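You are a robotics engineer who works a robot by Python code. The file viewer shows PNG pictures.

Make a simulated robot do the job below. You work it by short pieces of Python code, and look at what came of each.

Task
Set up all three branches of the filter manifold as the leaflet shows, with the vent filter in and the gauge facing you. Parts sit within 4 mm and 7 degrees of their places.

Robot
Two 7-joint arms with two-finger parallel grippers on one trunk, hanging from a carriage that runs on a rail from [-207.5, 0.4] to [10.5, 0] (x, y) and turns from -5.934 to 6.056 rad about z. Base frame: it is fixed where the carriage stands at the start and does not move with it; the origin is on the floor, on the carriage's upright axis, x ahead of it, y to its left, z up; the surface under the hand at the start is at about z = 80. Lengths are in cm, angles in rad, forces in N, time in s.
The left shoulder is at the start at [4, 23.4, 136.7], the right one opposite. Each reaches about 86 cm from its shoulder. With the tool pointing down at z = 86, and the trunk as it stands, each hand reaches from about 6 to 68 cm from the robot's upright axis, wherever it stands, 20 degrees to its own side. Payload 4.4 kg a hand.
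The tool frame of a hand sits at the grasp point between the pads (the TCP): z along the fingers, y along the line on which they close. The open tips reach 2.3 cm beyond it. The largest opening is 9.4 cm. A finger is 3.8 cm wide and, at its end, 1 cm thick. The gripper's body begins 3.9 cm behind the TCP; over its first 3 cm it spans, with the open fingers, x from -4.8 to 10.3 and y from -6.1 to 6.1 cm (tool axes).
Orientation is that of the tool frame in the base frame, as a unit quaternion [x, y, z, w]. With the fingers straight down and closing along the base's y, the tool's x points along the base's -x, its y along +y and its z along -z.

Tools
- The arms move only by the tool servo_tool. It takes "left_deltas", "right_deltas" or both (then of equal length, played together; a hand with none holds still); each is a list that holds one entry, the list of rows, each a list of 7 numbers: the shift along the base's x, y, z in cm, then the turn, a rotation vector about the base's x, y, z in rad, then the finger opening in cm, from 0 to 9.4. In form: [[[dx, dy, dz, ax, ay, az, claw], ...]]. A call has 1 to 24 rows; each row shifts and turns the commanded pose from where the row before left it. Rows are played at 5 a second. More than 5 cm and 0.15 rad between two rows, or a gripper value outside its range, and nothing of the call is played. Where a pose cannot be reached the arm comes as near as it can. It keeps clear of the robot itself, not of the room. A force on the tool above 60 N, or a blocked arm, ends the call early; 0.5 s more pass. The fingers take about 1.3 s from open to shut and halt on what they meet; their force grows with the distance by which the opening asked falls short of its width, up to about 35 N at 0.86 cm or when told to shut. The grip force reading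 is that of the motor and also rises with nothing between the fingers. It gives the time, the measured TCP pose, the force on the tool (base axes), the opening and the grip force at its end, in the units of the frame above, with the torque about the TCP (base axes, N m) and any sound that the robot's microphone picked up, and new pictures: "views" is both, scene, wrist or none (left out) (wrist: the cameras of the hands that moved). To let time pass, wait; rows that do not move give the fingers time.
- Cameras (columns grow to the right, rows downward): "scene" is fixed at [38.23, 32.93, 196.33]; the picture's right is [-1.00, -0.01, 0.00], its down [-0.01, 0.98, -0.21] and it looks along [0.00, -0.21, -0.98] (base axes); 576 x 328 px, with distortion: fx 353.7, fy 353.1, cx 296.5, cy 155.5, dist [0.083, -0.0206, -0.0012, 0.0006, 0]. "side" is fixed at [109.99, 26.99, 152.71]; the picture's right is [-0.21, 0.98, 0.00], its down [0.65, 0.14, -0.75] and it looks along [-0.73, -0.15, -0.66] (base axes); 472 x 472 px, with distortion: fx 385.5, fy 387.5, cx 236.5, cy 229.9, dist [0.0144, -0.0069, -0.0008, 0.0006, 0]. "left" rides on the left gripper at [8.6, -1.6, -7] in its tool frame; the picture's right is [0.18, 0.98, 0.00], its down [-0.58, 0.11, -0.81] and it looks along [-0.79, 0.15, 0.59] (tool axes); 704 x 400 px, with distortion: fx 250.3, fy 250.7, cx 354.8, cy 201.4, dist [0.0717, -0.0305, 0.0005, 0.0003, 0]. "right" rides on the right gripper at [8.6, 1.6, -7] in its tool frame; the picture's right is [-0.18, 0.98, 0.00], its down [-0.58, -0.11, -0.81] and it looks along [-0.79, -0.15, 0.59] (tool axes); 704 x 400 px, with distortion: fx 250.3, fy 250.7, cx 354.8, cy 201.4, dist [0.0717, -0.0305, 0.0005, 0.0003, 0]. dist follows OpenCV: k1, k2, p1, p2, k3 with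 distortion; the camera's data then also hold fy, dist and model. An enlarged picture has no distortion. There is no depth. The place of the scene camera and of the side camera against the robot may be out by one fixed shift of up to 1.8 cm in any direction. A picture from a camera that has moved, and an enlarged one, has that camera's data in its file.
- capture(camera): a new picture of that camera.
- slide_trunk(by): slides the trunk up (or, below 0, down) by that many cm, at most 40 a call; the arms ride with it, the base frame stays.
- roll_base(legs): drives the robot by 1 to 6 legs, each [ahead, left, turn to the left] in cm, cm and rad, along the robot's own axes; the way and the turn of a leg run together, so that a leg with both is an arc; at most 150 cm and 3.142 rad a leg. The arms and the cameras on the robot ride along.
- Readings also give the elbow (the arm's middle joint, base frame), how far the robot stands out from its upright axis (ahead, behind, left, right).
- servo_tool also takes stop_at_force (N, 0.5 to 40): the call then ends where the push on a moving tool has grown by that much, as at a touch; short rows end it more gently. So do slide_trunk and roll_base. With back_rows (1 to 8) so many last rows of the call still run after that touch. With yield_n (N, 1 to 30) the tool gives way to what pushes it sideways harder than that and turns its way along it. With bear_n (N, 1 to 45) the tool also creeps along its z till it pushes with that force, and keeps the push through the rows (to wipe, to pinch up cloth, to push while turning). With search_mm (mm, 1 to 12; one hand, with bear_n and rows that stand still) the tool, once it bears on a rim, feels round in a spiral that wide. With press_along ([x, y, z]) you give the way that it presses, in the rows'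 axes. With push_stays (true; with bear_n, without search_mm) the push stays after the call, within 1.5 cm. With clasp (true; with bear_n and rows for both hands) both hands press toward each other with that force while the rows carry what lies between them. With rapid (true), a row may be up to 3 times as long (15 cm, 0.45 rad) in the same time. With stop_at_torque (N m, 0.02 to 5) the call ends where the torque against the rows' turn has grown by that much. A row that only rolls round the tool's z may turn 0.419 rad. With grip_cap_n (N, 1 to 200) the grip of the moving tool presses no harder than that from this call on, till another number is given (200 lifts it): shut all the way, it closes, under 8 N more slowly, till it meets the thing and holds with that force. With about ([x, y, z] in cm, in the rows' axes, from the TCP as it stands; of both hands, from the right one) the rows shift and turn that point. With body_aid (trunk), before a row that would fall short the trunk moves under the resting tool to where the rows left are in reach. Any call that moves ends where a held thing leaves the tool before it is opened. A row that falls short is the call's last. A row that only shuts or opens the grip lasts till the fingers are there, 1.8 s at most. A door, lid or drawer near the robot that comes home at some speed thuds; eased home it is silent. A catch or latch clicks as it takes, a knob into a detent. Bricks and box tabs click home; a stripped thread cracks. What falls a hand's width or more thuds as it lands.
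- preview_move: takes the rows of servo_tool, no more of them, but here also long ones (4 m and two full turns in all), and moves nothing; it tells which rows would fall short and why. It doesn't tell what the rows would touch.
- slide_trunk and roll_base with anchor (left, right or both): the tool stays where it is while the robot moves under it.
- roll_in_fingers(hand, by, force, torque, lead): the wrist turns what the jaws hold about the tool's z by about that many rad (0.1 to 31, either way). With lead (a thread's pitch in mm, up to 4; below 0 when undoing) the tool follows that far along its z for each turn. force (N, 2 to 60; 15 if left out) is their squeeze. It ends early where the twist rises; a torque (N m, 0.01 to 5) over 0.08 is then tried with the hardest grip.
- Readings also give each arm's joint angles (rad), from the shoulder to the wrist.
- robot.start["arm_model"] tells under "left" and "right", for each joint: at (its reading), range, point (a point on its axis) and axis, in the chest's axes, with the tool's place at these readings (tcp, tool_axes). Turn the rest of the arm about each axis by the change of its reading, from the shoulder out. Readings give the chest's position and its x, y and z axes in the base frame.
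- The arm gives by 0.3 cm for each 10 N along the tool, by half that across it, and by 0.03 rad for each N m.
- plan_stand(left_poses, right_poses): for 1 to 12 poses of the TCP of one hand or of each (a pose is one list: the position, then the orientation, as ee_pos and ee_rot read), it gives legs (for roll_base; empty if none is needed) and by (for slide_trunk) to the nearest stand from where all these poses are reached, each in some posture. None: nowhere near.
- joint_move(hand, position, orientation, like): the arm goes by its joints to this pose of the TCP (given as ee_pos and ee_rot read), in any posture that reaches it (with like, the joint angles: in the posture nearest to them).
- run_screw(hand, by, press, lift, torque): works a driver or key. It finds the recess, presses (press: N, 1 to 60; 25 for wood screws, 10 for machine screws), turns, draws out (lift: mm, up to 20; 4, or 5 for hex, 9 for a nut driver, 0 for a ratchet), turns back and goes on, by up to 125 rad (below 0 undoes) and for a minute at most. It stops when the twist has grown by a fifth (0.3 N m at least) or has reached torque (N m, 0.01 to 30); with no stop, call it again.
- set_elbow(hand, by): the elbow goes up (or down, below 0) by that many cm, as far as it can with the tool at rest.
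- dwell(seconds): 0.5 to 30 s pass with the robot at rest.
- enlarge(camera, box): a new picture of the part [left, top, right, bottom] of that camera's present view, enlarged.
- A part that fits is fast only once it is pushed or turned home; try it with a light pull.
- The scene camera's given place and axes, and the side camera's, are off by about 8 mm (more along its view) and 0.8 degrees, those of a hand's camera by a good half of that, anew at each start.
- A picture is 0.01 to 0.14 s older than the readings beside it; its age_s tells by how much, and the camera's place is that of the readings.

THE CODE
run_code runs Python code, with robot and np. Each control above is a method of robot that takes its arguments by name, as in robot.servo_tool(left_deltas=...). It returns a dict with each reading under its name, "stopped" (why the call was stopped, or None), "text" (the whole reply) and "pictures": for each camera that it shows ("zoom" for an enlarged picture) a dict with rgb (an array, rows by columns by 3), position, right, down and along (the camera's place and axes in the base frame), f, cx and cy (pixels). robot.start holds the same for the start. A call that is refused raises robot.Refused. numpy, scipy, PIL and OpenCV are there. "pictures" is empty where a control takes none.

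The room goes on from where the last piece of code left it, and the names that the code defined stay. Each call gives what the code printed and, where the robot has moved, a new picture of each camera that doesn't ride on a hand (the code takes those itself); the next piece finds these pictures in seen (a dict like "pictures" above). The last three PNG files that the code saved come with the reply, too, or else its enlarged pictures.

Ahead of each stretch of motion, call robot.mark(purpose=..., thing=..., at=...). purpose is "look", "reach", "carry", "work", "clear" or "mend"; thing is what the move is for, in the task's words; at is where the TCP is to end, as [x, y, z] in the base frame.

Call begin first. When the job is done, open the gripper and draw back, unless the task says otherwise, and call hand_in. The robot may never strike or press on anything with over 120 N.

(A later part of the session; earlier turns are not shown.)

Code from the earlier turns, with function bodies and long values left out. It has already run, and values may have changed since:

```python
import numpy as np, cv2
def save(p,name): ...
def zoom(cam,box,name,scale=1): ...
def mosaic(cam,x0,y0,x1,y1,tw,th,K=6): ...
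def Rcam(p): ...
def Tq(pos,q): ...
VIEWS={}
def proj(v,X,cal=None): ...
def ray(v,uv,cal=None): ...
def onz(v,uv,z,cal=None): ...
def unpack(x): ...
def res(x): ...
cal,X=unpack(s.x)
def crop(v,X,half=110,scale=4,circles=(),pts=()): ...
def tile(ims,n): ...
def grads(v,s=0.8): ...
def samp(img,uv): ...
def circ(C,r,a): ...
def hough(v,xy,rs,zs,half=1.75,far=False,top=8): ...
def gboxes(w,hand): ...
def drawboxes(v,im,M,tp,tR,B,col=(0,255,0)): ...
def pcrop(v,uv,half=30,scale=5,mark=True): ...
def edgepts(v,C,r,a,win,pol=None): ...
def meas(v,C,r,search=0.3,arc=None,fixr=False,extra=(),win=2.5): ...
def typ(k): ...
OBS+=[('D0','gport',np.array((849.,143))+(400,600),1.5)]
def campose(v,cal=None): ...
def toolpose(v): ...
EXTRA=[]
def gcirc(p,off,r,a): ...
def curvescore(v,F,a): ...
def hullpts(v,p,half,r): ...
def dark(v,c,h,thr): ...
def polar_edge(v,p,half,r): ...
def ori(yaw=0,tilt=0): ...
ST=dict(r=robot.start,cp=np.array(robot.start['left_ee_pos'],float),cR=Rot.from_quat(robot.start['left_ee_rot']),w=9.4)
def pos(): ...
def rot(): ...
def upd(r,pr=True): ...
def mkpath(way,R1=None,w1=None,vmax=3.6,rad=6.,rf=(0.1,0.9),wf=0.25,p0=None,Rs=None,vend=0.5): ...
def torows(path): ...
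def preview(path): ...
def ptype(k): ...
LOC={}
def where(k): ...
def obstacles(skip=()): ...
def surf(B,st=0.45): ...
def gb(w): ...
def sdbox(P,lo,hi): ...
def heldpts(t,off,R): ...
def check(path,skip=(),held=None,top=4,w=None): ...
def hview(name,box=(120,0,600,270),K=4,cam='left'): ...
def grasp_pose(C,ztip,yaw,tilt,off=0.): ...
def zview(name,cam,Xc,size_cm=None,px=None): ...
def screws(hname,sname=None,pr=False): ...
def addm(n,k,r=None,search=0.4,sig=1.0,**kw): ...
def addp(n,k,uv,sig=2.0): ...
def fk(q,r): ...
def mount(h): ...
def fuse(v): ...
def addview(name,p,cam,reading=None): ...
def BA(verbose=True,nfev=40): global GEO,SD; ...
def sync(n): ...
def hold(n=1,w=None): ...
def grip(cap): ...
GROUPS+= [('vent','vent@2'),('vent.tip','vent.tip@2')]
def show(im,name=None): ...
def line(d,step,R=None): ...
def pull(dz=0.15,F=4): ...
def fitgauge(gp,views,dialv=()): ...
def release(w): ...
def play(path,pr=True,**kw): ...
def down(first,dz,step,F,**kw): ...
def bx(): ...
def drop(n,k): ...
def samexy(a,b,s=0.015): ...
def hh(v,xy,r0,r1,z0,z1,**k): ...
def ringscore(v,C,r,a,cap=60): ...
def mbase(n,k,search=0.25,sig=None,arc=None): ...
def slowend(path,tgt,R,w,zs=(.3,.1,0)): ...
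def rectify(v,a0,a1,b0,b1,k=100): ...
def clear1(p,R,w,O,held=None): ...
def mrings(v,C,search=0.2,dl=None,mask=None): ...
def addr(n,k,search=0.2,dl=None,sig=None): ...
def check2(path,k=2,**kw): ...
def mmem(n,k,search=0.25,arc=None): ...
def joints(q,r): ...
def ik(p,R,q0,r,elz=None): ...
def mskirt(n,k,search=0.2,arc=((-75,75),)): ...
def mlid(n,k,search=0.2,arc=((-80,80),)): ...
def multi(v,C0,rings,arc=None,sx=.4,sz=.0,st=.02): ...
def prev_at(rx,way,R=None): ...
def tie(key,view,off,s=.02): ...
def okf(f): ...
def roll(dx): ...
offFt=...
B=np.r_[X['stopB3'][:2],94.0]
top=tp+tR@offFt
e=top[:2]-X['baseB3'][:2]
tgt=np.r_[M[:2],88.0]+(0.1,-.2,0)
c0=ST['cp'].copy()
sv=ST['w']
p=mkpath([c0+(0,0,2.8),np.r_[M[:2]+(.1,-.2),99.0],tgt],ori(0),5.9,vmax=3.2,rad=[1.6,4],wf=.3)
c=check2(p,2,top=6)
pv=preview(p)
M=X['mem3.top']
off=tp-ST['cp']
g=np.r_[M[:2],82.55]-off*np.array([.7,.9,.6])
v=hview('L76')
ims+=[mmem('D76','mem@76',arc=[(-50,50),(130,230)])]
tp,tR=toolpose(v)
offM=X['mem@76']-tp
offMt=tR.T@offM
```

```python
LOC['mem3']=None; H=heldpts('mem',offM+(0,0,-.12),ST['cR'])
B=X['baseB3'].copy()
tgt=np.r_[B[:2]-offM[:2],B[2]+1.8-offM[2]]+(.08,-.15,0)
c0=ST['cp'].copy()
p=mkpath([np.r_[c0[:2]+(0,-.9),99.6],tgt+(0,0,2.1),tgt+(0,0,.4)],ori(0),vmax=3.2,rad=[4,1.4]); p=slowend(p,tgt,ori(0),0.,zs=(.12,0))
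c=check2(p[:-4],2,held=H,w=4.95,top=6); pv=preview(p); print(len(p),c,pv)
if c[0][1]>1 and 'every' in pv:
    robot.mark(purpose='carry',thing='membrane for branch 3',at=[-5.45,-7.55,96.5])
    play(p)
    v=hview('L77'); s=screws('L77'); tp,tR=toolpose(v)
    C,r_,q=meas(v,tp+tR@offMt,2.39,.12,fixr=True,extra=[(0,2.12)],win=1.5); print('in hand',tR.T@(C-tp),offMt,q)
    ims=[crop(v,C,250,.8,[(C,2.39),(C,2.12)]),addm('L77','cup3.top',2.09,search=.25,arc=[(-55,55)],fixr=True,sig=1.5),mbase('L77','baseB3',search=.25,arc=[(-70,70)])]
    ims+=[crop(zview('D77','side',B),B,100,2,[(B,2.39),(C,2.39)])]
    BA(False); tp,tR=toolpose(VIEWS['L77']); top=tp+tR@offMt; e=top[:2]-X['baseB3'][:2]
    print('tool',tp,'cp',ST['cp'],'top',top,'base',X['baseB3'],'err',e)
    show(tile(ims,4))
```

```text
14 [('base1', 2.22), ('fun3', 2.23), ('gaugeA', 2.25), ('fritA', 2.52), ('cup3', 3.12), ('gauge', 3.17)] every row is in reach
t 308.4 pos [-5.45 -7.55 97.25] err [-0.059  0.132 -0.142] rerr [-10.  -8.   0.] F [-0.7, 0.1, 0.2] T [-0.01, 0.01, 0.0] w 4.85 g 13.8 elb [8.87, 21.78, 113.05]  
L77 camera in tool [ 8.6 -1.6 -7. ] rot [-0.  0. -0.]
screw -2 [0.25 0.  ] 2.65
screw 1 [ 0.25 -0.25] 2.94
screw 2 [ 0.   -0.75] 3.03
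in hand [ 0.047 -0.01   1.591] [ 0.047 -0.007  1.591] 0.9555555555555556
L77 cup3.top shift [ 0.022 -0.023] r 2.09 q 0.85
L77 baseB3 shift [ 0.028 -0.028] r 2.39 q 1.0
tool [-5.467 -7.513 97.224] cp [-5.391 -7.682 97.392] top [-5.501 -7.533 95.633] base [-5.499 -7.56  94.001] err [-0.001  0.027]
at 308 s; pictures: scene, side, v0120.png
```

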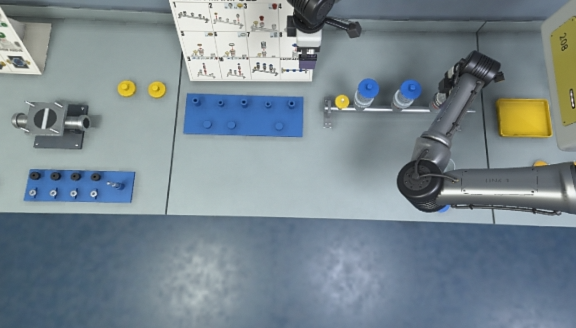

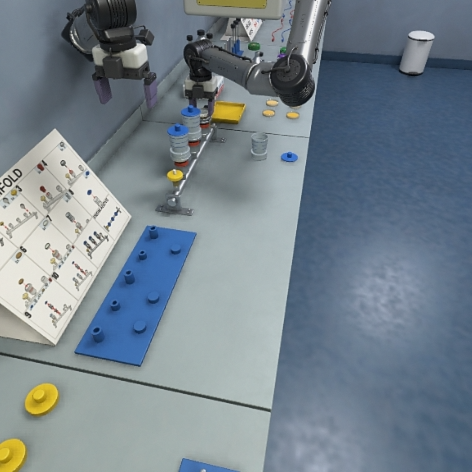

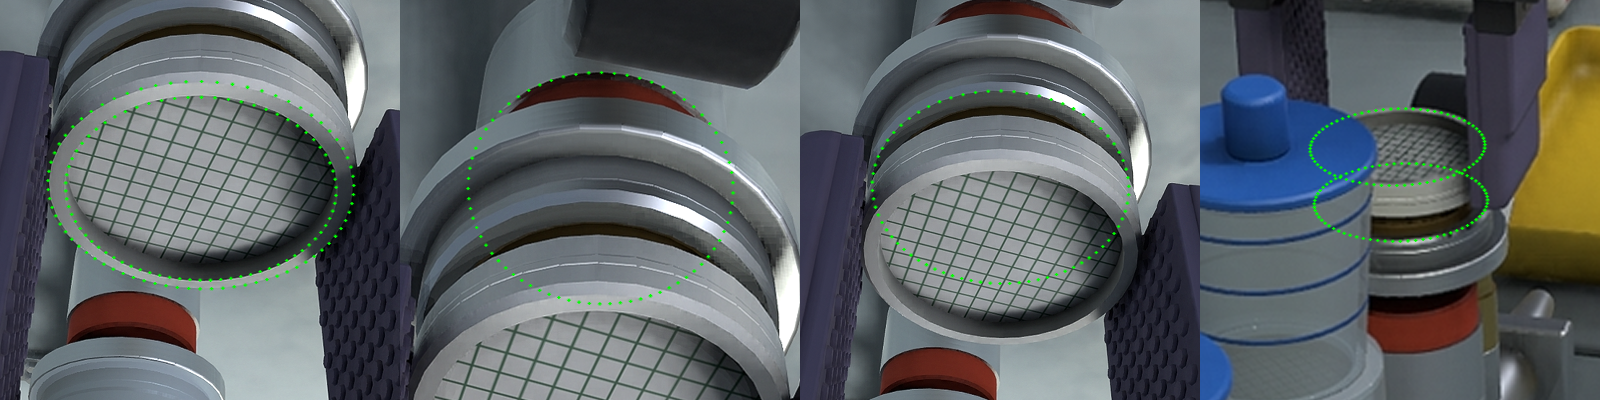

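```python
robot.mark(purpose='work',thing='membrane onto the frit of branch 3',at=[-5.45,-7.55,96.5])
r=down(ST['cp']+(0,-.015,-.25),1.1,.12,5)
v=hview('L78'); s=screws('L78'); tp,tR=toolpose(v)
C,r_,q=meas(v,tp+tR@offMt,2.39,.12,fixr=True,extra=[(0,2.12)],win=1.5); print('in hand',tR.T@(C-tp),offMt,q)
X['flB3']=np.r_[X['baseB3'][:2],X['flB2'][2]]; LOC['flB3']=None; samexy('flB3','baseB3',.015)
ims=[crop(v,C,250,.8,[(C,2.39),(C,2.12)]),addm('L78','cup3.top',2.09,search=.2,arc=[(-50,50)],fixr=True,sig=1.5),addm('L78','flB3',2.9,search=.15,arc=[(-65,65)],fixr=True,sig=1.5,extra=[(.55,2.88)],win=1.5)]
ims+=[crop(zview('D78','side',B),B,100,2,[(B+(0,0,.91),2.39)])]
BA(False); tp,tR=toolpose(v); print('mem top - base top',tp+tR@offMt-X['baseB3'])
show(tile(ims,4))
```

```text
t 310.6 pos [-5.47 -7.55 96.57] err [-0.079  0.147  0.001] rerr [-10.  -8.   0.] F [0.0, 0.1, 0.6] T [-0.01, -0.01, 0.04] w 4.85 g 13.5 elb [8.51, 22.06, 112.69] STOP stopped in row 8 (left hand): the force on the tool changed by as much as was asked; the commanded pose now li 
L78 camera in tool [ 8.6 -1.6 -7. ] rot [ 0.  0. -0.]
screw -2 [-0.25  0.25] 2.53
screw 1 [-0.5  0.5] 2.93
screw 2 [-0.5  1. ] 2.94
in hand [ 0.046 -0.009  1.591] [ 0.047 -0.007  1.591] 0.9333333333333333
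L78 cup3.top shift [0.094 0.039] r 2.09 q 0.98
L78 flB3 shift [0.11  0.039] r 2.9 q 0.91
mem top - base top [-0.024  0.041  0.932]
at 311 s; pictures: scene, side, v0121.png
```

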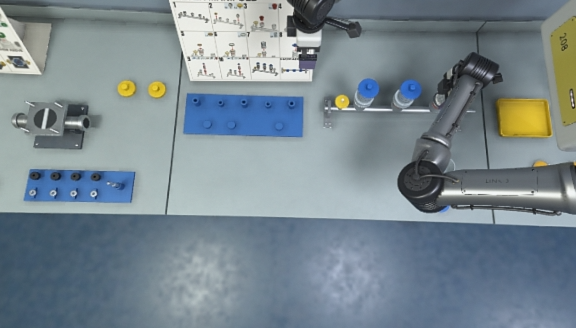

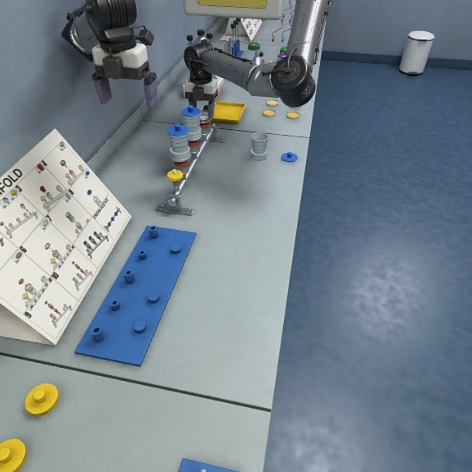

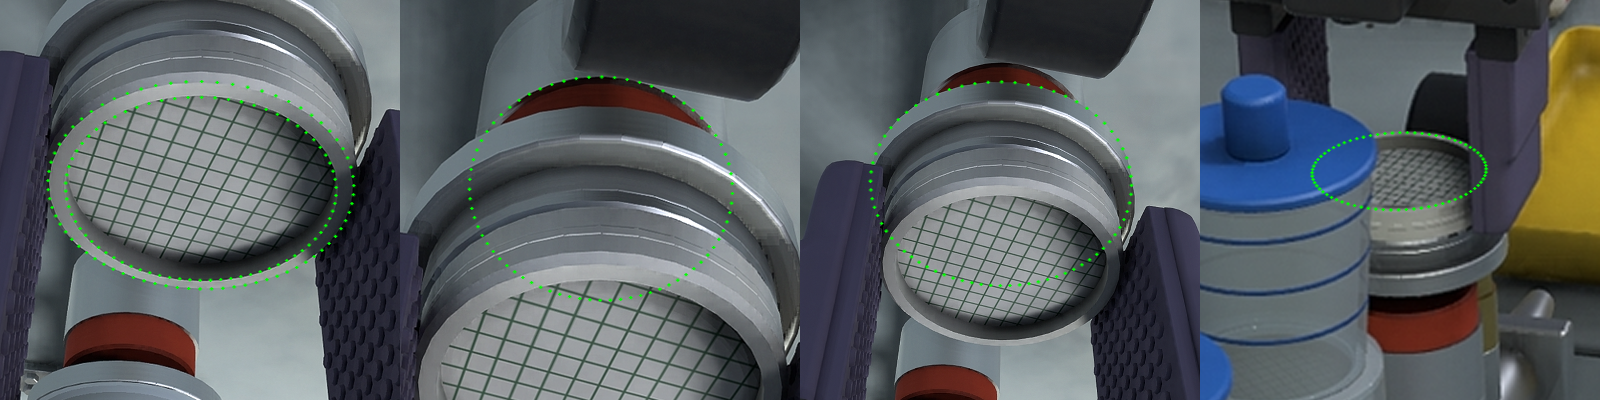

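```python
LOC['mem3']=np.r_[X['baseB3'][:2],94.8]
F=X['fun3']; tgt=np.r_[F[:2],93.0]+(.08,-.15,.1)
c0=ST['cp'].copy(); sv=ST['w']; ST['w']=5.9
p=mkpath([c0+(0,0,3.2),(-5.8,2,99.6),np.r_[tgt[:2],96.0],tgt],ori(0),7.0,vmax=3.4,rad=[1.6,4,2.4],wf=.3)
c=check2(p,2,top=5); pv=preview(p); print(len(p),c,pv); ST['w']=sv
if c[0][1]>1.2 and 'every' in pv:
    robot.mark(purpose='clear',thing='membrane of branch 3',at=[-5.5,-7.6,99.7])
    release(5.9)
    robot.mark(purpose='reach',thing='funnel for branch 3',at=[float(F[0]),float(F[1]),87.0])
    play(p)
    v=hview('L79',box=(120,0,704,270)); s=screws('L79')
    ims=[addm('L79','fun3',search=.3,fixr=True,sig=1.5)]
    zview('D79','side',F-(0,0,2)); ims+=[addm('D79','fun3',search=.15,fixr=True)]
    zview('D79b','side',B); ims+=[crop(VIEWS['D79b'],B,70,2.85)]
    X['lid3'][2]=X['lid1'][2]; zview('D79l','side',X['lid3']); OBS[:]=[o for o in OBS if o[1]!='lid3']
    ims+=[crop(VIEWS['D79l'],X['lid3'],100,2,[(X['lid3'],2.96)])]
    show(cv2.resize(v['rgb'],None,fx=.5,fy=.5,interpolation=cv2.INTER_AREA)); show(tile(ims+s[:1],5))
```

```text
11 [('mem3', 2.15), ('fritA', 2.72), ('gaugeA', 2.89), ('base1', 3.07), ('fun3', 3.38)] every row is in reach
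t 311.4 pos [-5.54 -7.55 96.42] err [-0.149  0.147 -0.149] rerr [-10.  -8.   0.] F [-0.3, -0.6, -0.1] T [0.01, 0.01, 0.03] w 5.95 g 0.0 elb [8.51, 22.06, 112.69]  
t 314.1 pos [-7.54 11.61 93.03] err [-0.051  0.02  -0.07 ] rerr [-10.  -8.   0.] F [1.2, -0.7, -0.8] T [0.0, -0.01, -0.01] w 7.07 g 0.1 elb [4.54, 41.62, 115.15]  
L79 camera in tool [ 8.6 -1.6 -7. ] rot [ 0.  0. -0.]
screw -2 [0.5 1.5] 3.25
screw 1 [0.75 1.25] 3.71
screw 2 [1.   1.25] 3.56
L79 fun3 shift [ 0.005 -0.052] r 2.64 q 0.87
D79 fun3 shift [-0.02   0.014] r 2.64 q 0.42
at 314 s; pictures: scene, side, v0122.png, v0123.png
```

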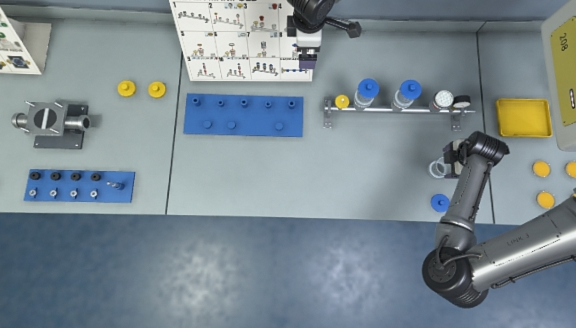

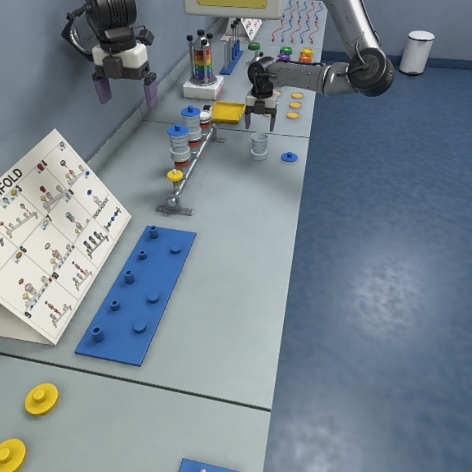

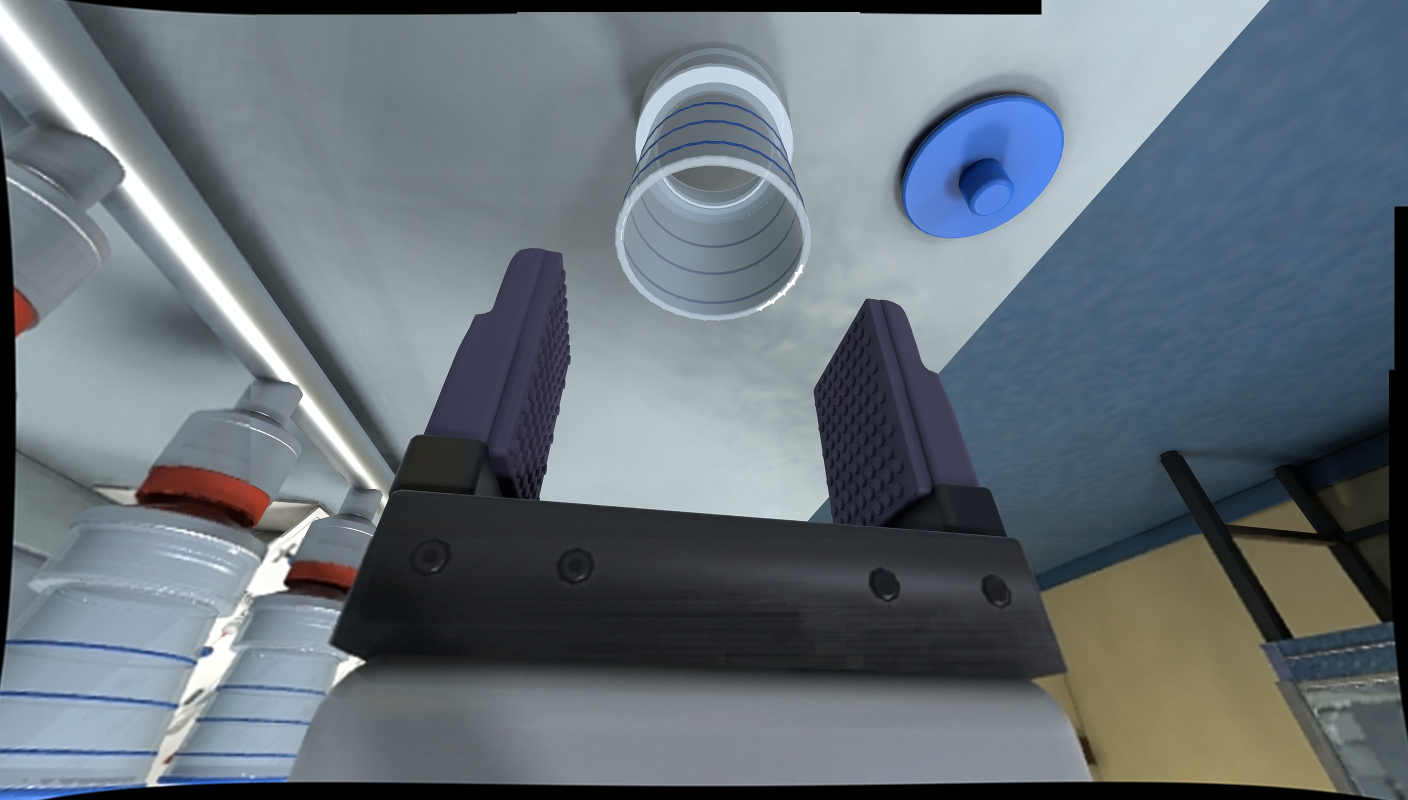

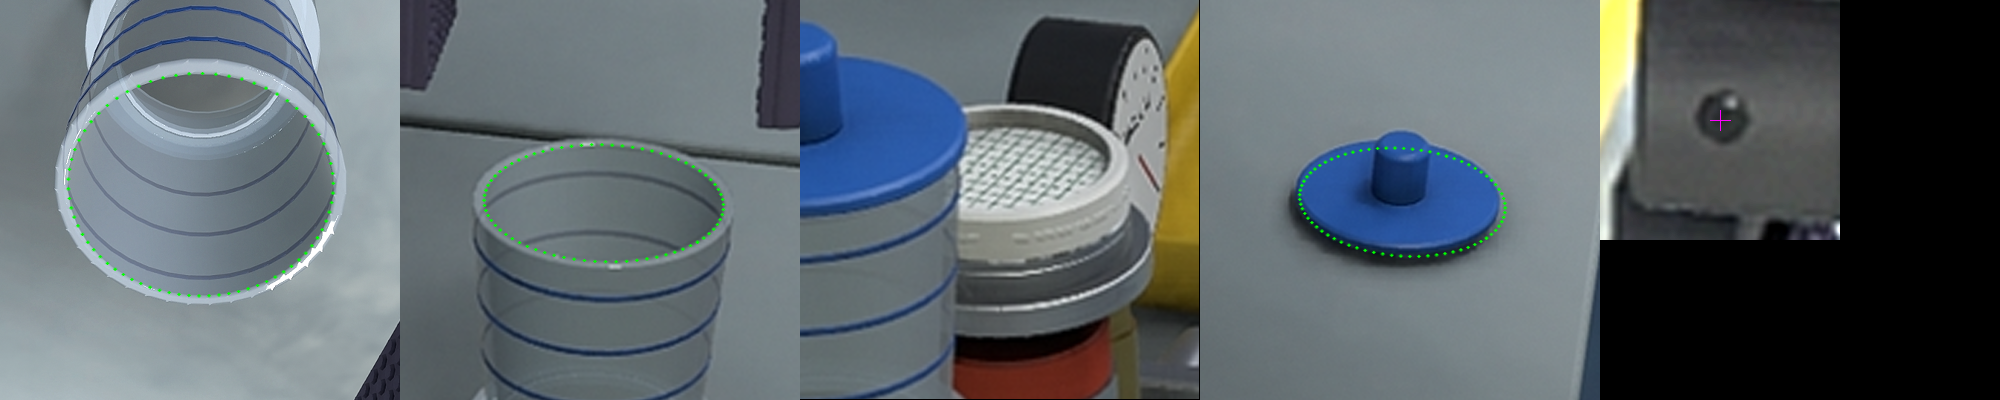

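```python
X['lid3']=X['lid3']+(-.5,-.15,0); GROUPS.append(('lid1','lid3'))
ims=[mlid('L79','lid3',search=.5),mlid('D79l','lid3',search=.4)]
drop('D79','fun3'); drop('D75f','fun3')
BA(False); tp=toolpose(VIEWS['L79'])[0]; F=X['fun3']; off=tp-ST['cp']; print(tp,F,off,X['lid3'])
g=np.r_[F[:2],87.0]-off*np.array([.8,.9,.7])
play(mkpath([g+(0,0,2.5),g],w1=6.7,vmax=2.4,rad=2)); grip(22)
v=hview('L80'); s=screws('L80'); X['fun@80']=F.copy(); X['skirt@80']=F-(0,0,5.46); GROUPS.append(('fun3','fun@80'))
EXTRA.append(lambda Xd:(Xd['fun@80'][2]-Xd['skirt@80'][2]-5.46)/.01)
ims+=[addm('L80','fun@80',search=.25,fixr=True,sig=1.5,arc=[(-70,70),(130,230)]),mskirt('L80','skirt@80')]
zview('D80','side',F-(0,0,3)); ims+=[mskirt('D80','skirt@80')]
BA(False); tp,tR=toolpose(v); offR=tR.T@(X['fun@80']-tp); offK=tR.T@(X['skirt@80']-tp); print(tp,offR,offK,X['fun@80'],X['skirt@80'])
show(tile(ims,5))
```

```text
L79 lid3 shift [ 0.078 -0.066] r 2.96 q 1.0
D79l lid3 shift [0.101 0.013] r 2.96 q 0.95
[-7.492 11.654 92.959] [-7.569 11.734 87.453] [-0.003  0.064 -0.141] [-7.992 22.511 80.612]
t 315.5 pos [-7.61 11.78 86.93] err [-0.043  0.104 -0.169] rerr [-10.  -8.   0.] F [-0.2, -0.7, 1.2] T [-0.01, 0.04, 0.01] w 6.74 g 0.1 elb [3.12, 40.91, 113.58]  
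t 317.0 pos [-7.63 11.83 86.95] err [-0.063  0.154 -0.149] rerr [-10.  -8.   0.] F [0.1, 0.4, 0.4] T [0.02, 0.03, 0.04] w 5.69 g 20.6 elb [3.03, 41.5, 113.44]  
L80 camera in tool [ 8.6 -1.6 -7. ] rot [ 0.  0. -0.]
screw -2 [-0.75 -0.25] 3.27
screw 1 [-0.75  0.  ] 3.57
screw 2 [-0.5  0. ] 3.58
L80 fun@80 shift [-0.044  0.157] r 2.622 q 0.64
L80 skirt@80 shift [0.003 0.178] r 2.85 q 0.96
D80 skirt@80 shift [0.03  0.168] r 2.85 q 1.0
[-7.582 11.873 87.034] [ 0.005 -0.01  -0.417] [0.009 0.07  5.043] [-7.59  11.867 87.451] [-7.549 11.891 81.99 ]
at 317 s; pictures: scene, side, v0124.png
```

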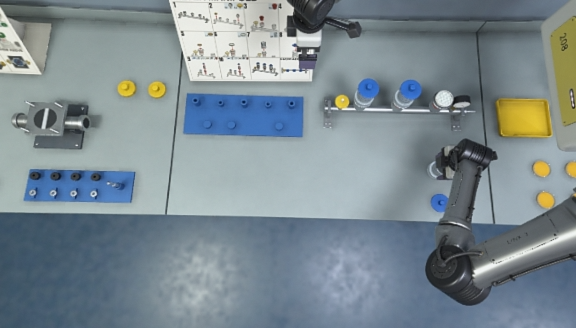

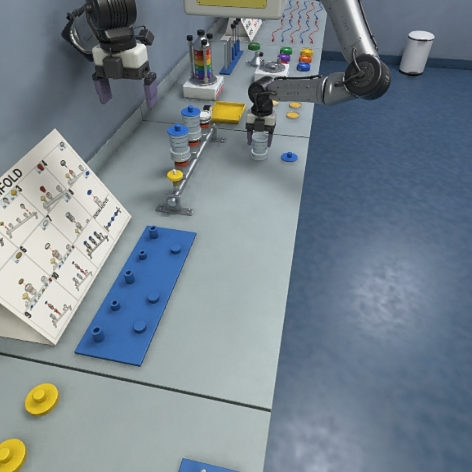

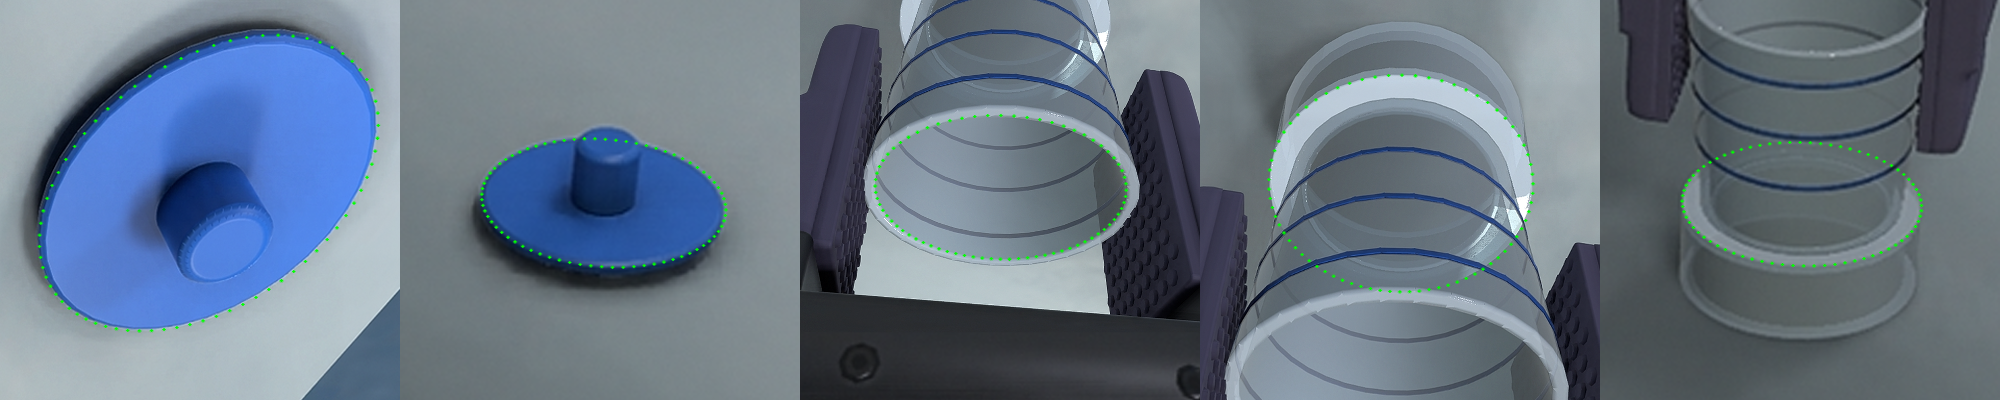

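```python
LOC['fun3']=None; H=heldpts('fun',X['fun@80']-tp,ST['cR']); B=X['baseB3'].copy()
kb=tR@(offK+(offK-offR)/5.46*2); print(kb)
tgt=np.r_[B[:2]-kb[:2],102.65]+(.07,-.15,0)
c0=ST['cp'].copy()
p=mkpath([c0+(0,-.6,5),(-5.7,0.3,104.0),tgt+(0,0,1.5),tgt+(0,0,.4)],ori(0),vmax=3.3,rad=[3,3,1.2]); p=slowend(p,tgt,ori(0),0.,zs=(.12,0))
c=check2(p[:-4],2,held=H,w=5.7,top=5); pv=preview(p); print(len(p),c,pv)
if c[0][1]>1.1 and 'every' in pv:
    robot.mark(purpose='carry',thing='funnel for branch 3',at=[-5.55,-7.57,100.25])
    play(p)
    v=hview('L81'); tp,tR=toolpose(v); X['skirt@81']=tp+tR@offK; tie('skirt@81','L81',offK.copy(),.025)
    zview('D81','side',B+(0,0,3))
    ims=[addm('L81','flB3',2.9,search=.15,arc=[(-65,65)],fixr=True,sig=1.5,extra=[(.55,2.88)],win=1.5),mskirt('L81','skirt@81',search=.1),mskirt('D81','skirt@81',arc=((0,80),)),addm('D81','flB3',2.9,search=.1,arc=[(0,80)],fixr=True,sig=1,win=1.5)]
    BA(False); tp,tR=toolpose(v); K=X['skirt@81']; bot=K+tR@(offK-offR)/5.46*2; e=bot[:2]-X['flB3'][:2]; print('tool',tp,'cp',ST['cp'],'skirt',K,'bottom',bot,'base',X['baseB3'],X['flB3'],'err',e)
    show(tile(ims,4))
```

```text
[ 0.047  0.026 -7.044]
14 [('mem3', 1.9), ('gaugeA', 2.27), ('fritA', 2.54), ('base1', 2.81), ('gauge', 2.99)] every row is in reach
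t 320.0 pos [ -5.54  -7.6  102.53] err [-0.08   0.134 -0.12 ] rerr [-6. -8. -2.] F [-0.1, 0.5, -0.7] T [-0.04, 0.02, 0.02] w 5.69 g 20.3 elb [11.32, 20.26, 116.44]  
L81 camera in tool [ 8.6 -1.6 -7. ] rot [-0.  0. -0.]
L81 flB3 shift [ 0.026 -0.023] r 2.9 q 0.88
L81 skirt@81 shift [-0.002 -0.004] r 2.85 q 0.95
D81 skirt@81 shift [-0.059  0.043] r 2.85 q 0.95
D81 flB3 shift [-0.033  0.002] r 2.9 q 1.0
tool [ -5.507  -7.558 102.603] cp [ -5.46   -7.734 102.65 ] skirt [-5.479 -7.524 97.559] bottom [-5.465 -7.509 95.559] base [-5.484 -7.557 94.003] [-5.483 -7.557 92.617] err [0.018 0.048]
at 320 s; pictures: scene, side, v0125.png
```

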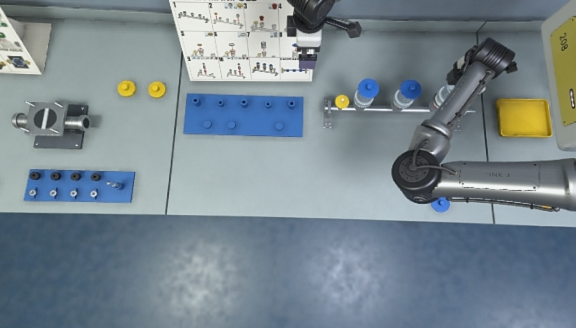

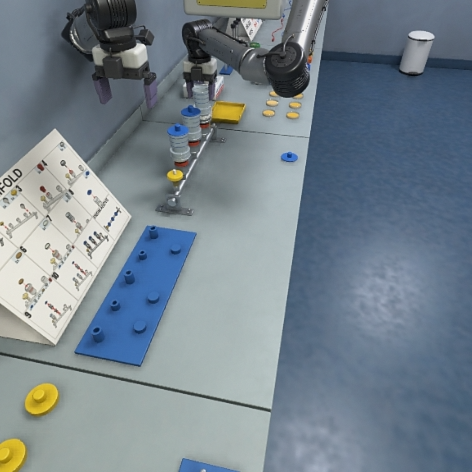

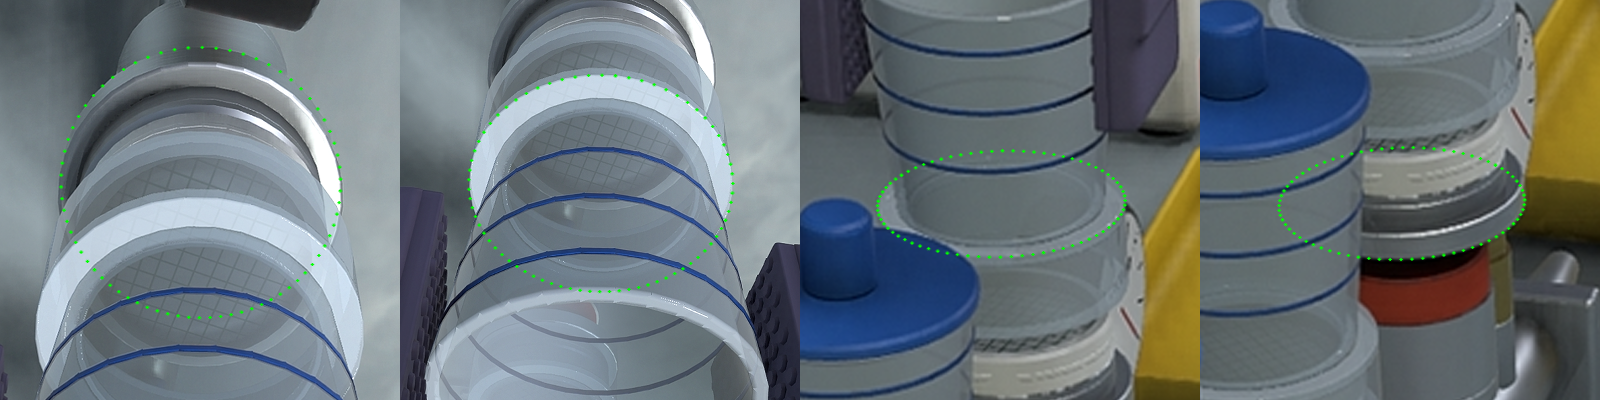

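```python
robot.mark(purpose='work',thing='funnel onto the base of branch 3',at=[-5.53,-7.58,100.25])
r=down(ST['cp']+(-.01,-.035,-.3),2.6,.2,8)
v=hview('L82'); tp,tR=toolpose(v); X['skirt@82']=tp+tR@offK; tie('skirt@82','L82',offK.copy(),.04)
zview('D82','side',B+(0,0,3))
ims=[addm('L82','flB3',2.9,search=.15,arc=[(-65,65)],fixr=True,sig=1.5,extra=[(.55,2.88)],win=1.5),mskirt('L82','skirt@82',search=.1),mskirt('D82','skirt@82',arc=((0,80),))]
BA(False); K=X['skirt@82']; print('skirt - base',K-X['baseB3'],' branch 1:',X['skirt@29']-X['baseB1'],'branch 2:',X['skirt@55']-X['baseB2'])
show(tile(ims+[VIEWS['D82']['rgb']],4))
```

```text
t 323.4 pos [ -5.57  -7.7  100.28] err [-0.1    0.069 -0.001] rerr [-6. -8. -2.] F [0.5, -0.4, -0.1] T [-0.06, -0.02, -0.04] w 5.69 g 20.4 elb [10.34, 20.68, 115.42] STOP stopped in row 14 (left hand): the force on the tool changed by as much as was asked; the commanded pose now l ['heard: snap']
L82 camera in tool [ 8.6 -1.6 -7. ] rot [ 0. -0. -0.]
L82 flB3 shift [-0.069 -0.074] r 2.9 q 0.86
L82 skirt@82 shift [-0.001  0.002] r 2.85 q 0.93
D82 skirt@82 shift [0.047 0.136] r 2.85 q 0.93
skirt - base [-0.022 -0.005  1.235]  branch 1: [0.065 0.019 1.213] branch 2: [0.056 0.012 1.181]
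at 323 s; pictures: scene, side, v0126.png
```

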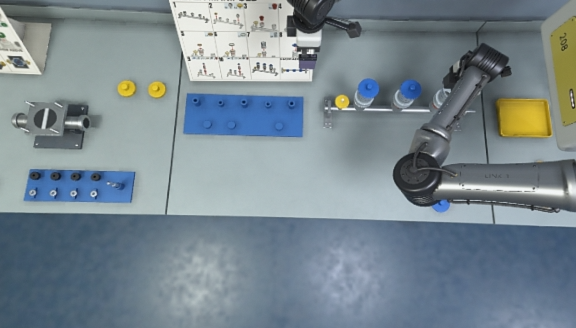

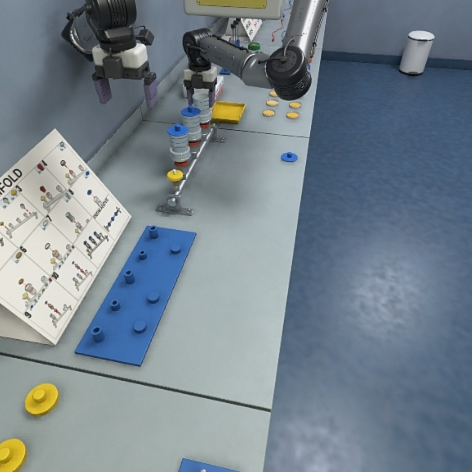

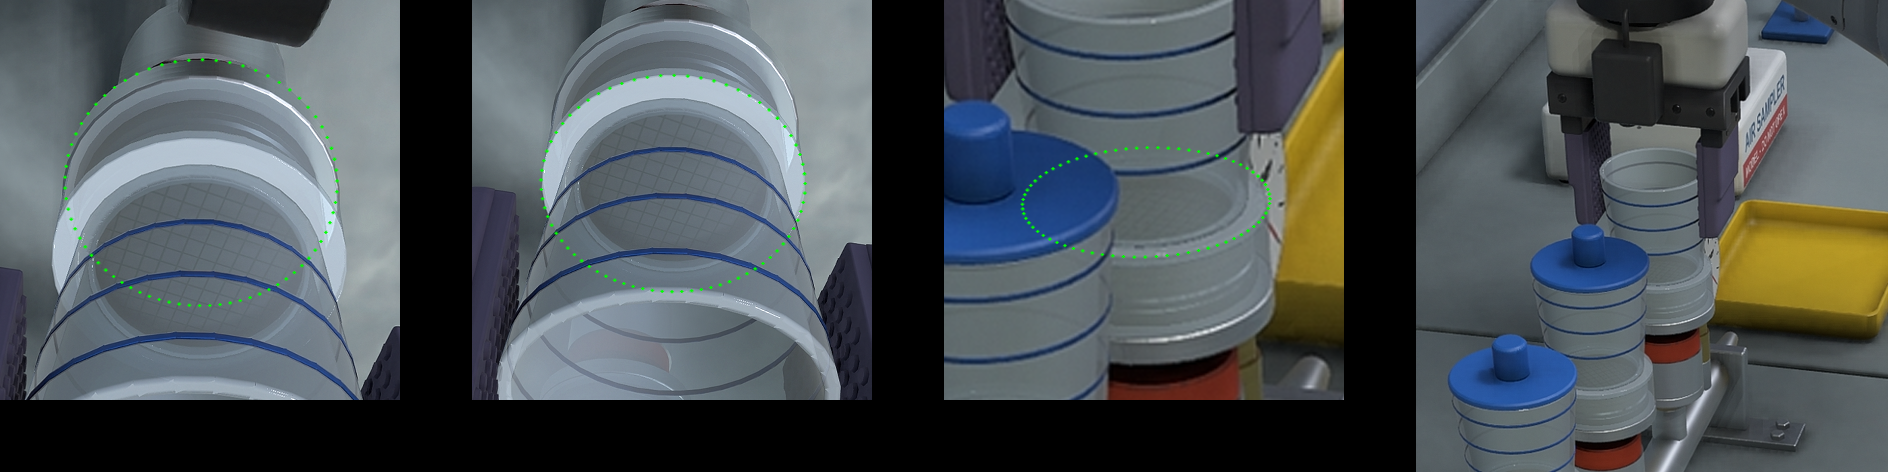

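```python
X['funB3']=np.r_[X['baseB3'][:2],X['skirt@82'][2]+5.46]; LOC['funB3']=None; LOC['fun3']=X['funB3'].copy()
Lp=X['lid3']; tgt=np.r_[Lp[:2],87.6]+(.05,-.1,.1)
c0=ST['cp'].copy(); R_=ori(0); sv=ST['w']; ST['w']=7.2
pre=[(c0+(0,0,1.1),R_,7.2),(c0+(0,0,3.0),R_,7.2),(c0+(0,.2,4.5),R_,7.2)]
p=pre+mkpath([(-5.2,1.0,104.9),(-5.5,9,95.5),np.r_[tgt[:2],90.0],tgt],R_,2.8,vmax=3.6,rad=[2.5,6,2],wf=.35,p0=pre[-1][0])
c=check2(p,3,top=4); pv=preview(p); print(len(p),c,pv); ST['w']=sv
if 'every' in pv and c[0][1]>1.2:
    robot.mark(purpose='clear',thing='funnel of branch 3',at=[-5.5,-7.6,104.8])
    release(7.2)
    robot.mark(purpose='reach',thing='lid for branch 3',at=[float(Lp[0]),float(Lp[1]),83.2])
    play(p)
    v=hview('L83'); s=screws('L83')
    ims=[mlid('L83','lid3',search=.3)]
    zview('D83','side',Lp); ims+=[mlid('D83','lid3',search=.2)]
    zview('D83b','side',X['funB3']-(0,0,2)); ims+=[addm('D83b','funB3',2.64,search=.1,fixr=True,extra=[(0,2.85)])]
    show(tile(ims+s,6)[:,:2000])
```

```text
17 [('fun3', 1.4), ('lid3', 3.21), ('mem3', 6.12), ('base1', 6.83)] every row is in reach
t 324.4 pos [ -5.57  -7.7  100.28] err [-0.1    0.069 -0.001] rerr [-6. -8. -2.] F [-1.2, 0.9, -0.4] T [0.03, 0.02, -0.01] w 7.2 g 0.0 elb [10.34, 20.68, 115.42]  
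t 328.6 pos [-8.04 22.49 87.68] err [-0.094  0.082 -0.02 ] rerr [-8. -8.  6.] F [0.6, 0.1, 0.7] T [-0.01, 0.0, -0.02] w 3.27 g 0.0 elb [-2.16, 51.23, 119.01]  
L83 camera in tool [ 8.6 -1.6 -7. ] rot [ 0.  0. -0.]
screw -2 [-0.25  0.5 ] 3.62
screw 1 [-0.25  0.5 ] 4.15
screw 2 [-0.25  0.5 ] 4.13
L83 lid3 shift [ 0.008 -0.017] r 2.96 q 0.89
D83 lid3 shift [0.019 0.006] r 2.96 q 0.94
D83b funB3 shift [-0.022  0.023] r 2.64 q 0.52
at 329 s; pictures: scene, side, v0127.png
```

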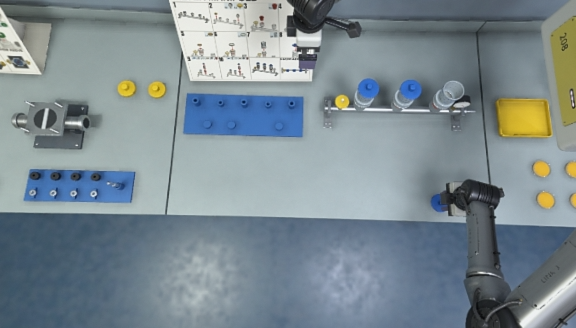

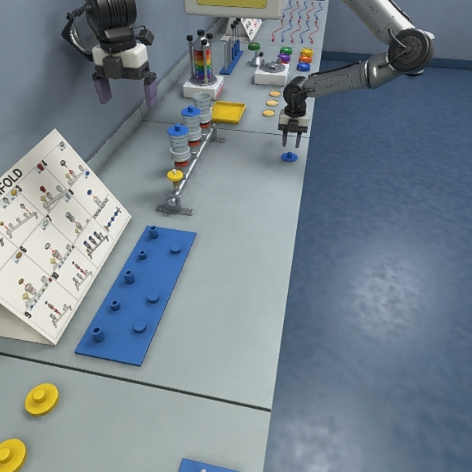

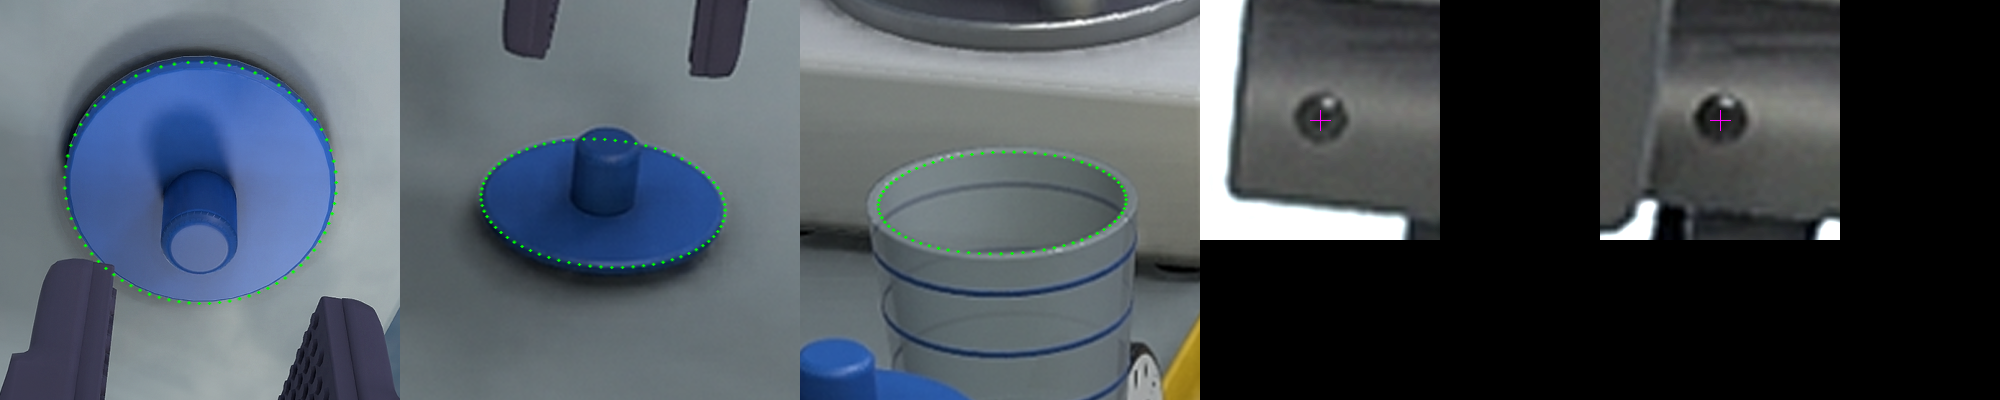

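```python
samexy('funB3','baseB3',.04)
BA(False); tp=toolpose(VIEWS['L83'])[0]; Lp=X['lid3']; off=tp-ST['cp']; print(tp,Lp,off,X['funB3'])
g=np.r_[Lp[:2],83.3]-off*np.array([.8,.9,.7])
p=mkpath([g+(0,0,.3)],vmax=1.8); p=slowend(p,g,ori(0),2.8,zs=(.1,0))
play(p); grip(20)
v=hview('L84'); s=screws('L84'); X['lid@84']=Lp.copy(); GROUPS.append(('lid3','lid@84'))
ims=[mlid('L84','lid@84',search=.3)]
zview('D84','side',Lp); ims+=[mlid('D84','lid@84',search=.2)]
BA(False); tp,tR=toolpose(v); offL=X['lid@84']-tp; offLt=tR.T@offL; print(tp,offL,tR[:,2])
show(tile(ims,2))
LOC['lid3']=None; H=heldpts('lid',offL,ST['cR']); Fb=X['funB3'].copy()
tgt=np.r_[Fb[:2]-offL[:2],Fb[2]+1.2-offL[2]]+(.07,-.15,.1)
way=[ST['cp']+(0,-.5,5),(-5.8,9,95.5),(-5.2,0.6,105.2),tgt+(0,0,.9),tgt+(0,0,.3)]
p=mkpath(way,ori(0),vmax=3.6,rad=[3,6,2.5,.6]); p=slowend(p,tgt,ori(0),0.,zs=(.1,0))
c=check2(p[:-4],2,held=H,w=1.5,top=4); pv=preview(p); print(len(p),c,pv)
for q in p[-10:]: print(np.round(q[0],2))
```

```text
[-7.993 22.582 87.646] [-7.994 22.502 80.611] [-0.047  0.174 -0.054] [ -5.504  -7.552 100.691]
t 330.3 pos [-7.99 22.55 83.37] err [-0.034  0.205  0.032] rerr [-8. -8.  6.] F [0.0, -0.7, 0.5] T [-0.01, 0.03, -0.02] w 2.82 g 0.0 elb [-2.41, 49.53, 116.98]  
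t 331.2 pos [-7.99 22.55 83.36] err [-0.034  0.205  0.022] rerr [-8. -8.  6.] F [0.3, 0.0, 0.1] T [0.0, 0.0, 0.0] w 1.49 g 18.1 elb [-2.41, 49.53, 116.98]  
L84 camera in tool [ 8.6 -1.6 -7. ] rot [ 0.  0. -0.]
screw -2 [ 1.   -0.25] 3.59
screw 1 [ 1.25 -0.25] 4.12
screw 2 [1.25 0.  ] 4.18
L84 lid@84 shift [0.067 0.012] r 2.96 q 0.75
D84 lid@84 shift [0.017 0.098] r 2.96 q 0.95
[-7.989 22.589 83.339] [ 0.04  -0.012 -2.724] [ 0.008 -0.008 -1.   ]
17 [('fun3', 1.12), ('lid1', 6.13), ('fun1', 6.31), ('mem3', 6.52)] every row is in reach
[-5.68  6.98 98.  ]
[ -5.49   4.7  100.47]
[ -5.34   2.5  103.  ]
[ -5.25  -0.16 104.99]
[ -5.33  -3.48 105.4 ]
[ -5.42  -5.97 105.53]
[ -5.47  -7.49 105.52]
[ -5.47  -7.69 105.01]
[ -5.47  -7.69 104.81]
[ -5.47  -7.69 104.71]
at 331 s; pictures: scene, side, v0128.png
```

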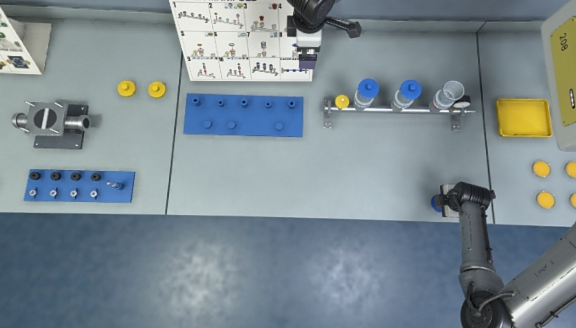

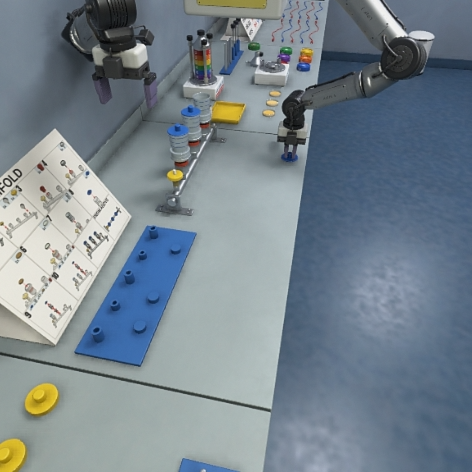

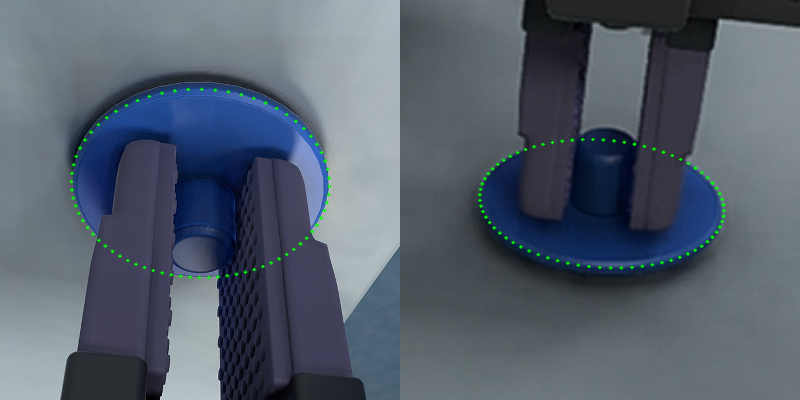

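```python
way=[ST['cp']+(0,-.5,5),(-5.5,9,95.8),(-4.8,1.2,105.8),tgt+(0,0,1.4),tgt+(0,0,.3)]
p=mkpath(way,ori(0),vmax=3.6,rad=[3,6,2.5,1.0]); p=slowend(p,tgt,ori(0),0.,zs=(.1,0))
c=check2(p[:-4],2,held=H,w=1.5,top=4); pv=preview(p); print(len(p),c,pv)
if 'every' in pv and c[0][1]>1.3:
    robot.mark(purpose='carry',thing='lid for branch 3',at=[-5.54,-7.55,103.65])
    play(p)
    v=hview('L85'); tp,tR=toolpose(v); X['lid@85']=tp+tR@offLt; tie('lid@85','L85',offLt.copy(),.03)
    zview('D85','side',Fb-(0,0,1))
    X['skirtB3']=X['funB3']-(0,0,5.46); LOC['skirtB3']=None; samexy('skirtB3','baseB3',.03); EXTRA.append(lambda Xd:(Xd['skirtB3'][2]-Xd['skirt@82'][2])/.02)
    ims=[mlid('L85','lid@85',search=.1),addm('L85','flB3',2.9,search=.15,arc=[(-65,65)],fixr=True,sig=1.5,extra=[(.55,2.88)],win=1.5),mskirt('L85','skirtB3',search=.15),mlid('D85','lid@85',search=.25)]
    ims+=[addm('L85','funB3',2.64,search=.1,fixr=True,arc=[(-35,35)],extra=[(0,2.85)],sig=2,win=1.5)]
    BA(False); tp,tR=toolpose(VIEWS['L85']); e=X['lid@85'][:2]-X['funB3'][:2]
    print('tool',tp,'cp',ST['cp'],'lid',X['lid@85'],'funnel',X['funB3'],X['skirtB3'],'err',e)
    show(tile(ims,5))
```

```text
17 [('fun3', 1.78), ('lid1', 6.17), ('fun1', 6.37), ('mem3', 7.21)] every row is in reach
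t 334.8 pos [ -5.64  -7.59 104.83] err [-0.167  0.102  0.116] rerr [-8. -8.  6.] F [0.4, 0.3, -0.4] T [-0.02, 0.01, 0.03] w 1.48 g 18.2 elb [11.5, 20.13, 117.42]  
L85 camera in tool [ 8.6 -1.6 -7. ] rot [ 0.  0. -0.]
L85 lid@85 shift [ 0.009 -0.005] r 2.96 q 0.75
L85 flB3 shift [-0.108 -0.049] r 2.9 q 0.82
L85 skirtB3 shift [-0.101 -0.049] r 2.85 q 1.0
D85 lid@85 shift [0.258 0.066] r 2.96 q 0.57
L85 funB3 shift [-0.077 -0.034] r 2.64 q 0.66
tool [ -5.54   -7.524 104.727] cp [ -5.473  -7.692 104.714] lid [ -5.495  -7.54  101.999] funnel [ -5.512  -7.557 100.694] [-5.516 -7.567 95.233] err [0.017 0.017]
at 335 s; pictures: scene, side, v0129.png
```

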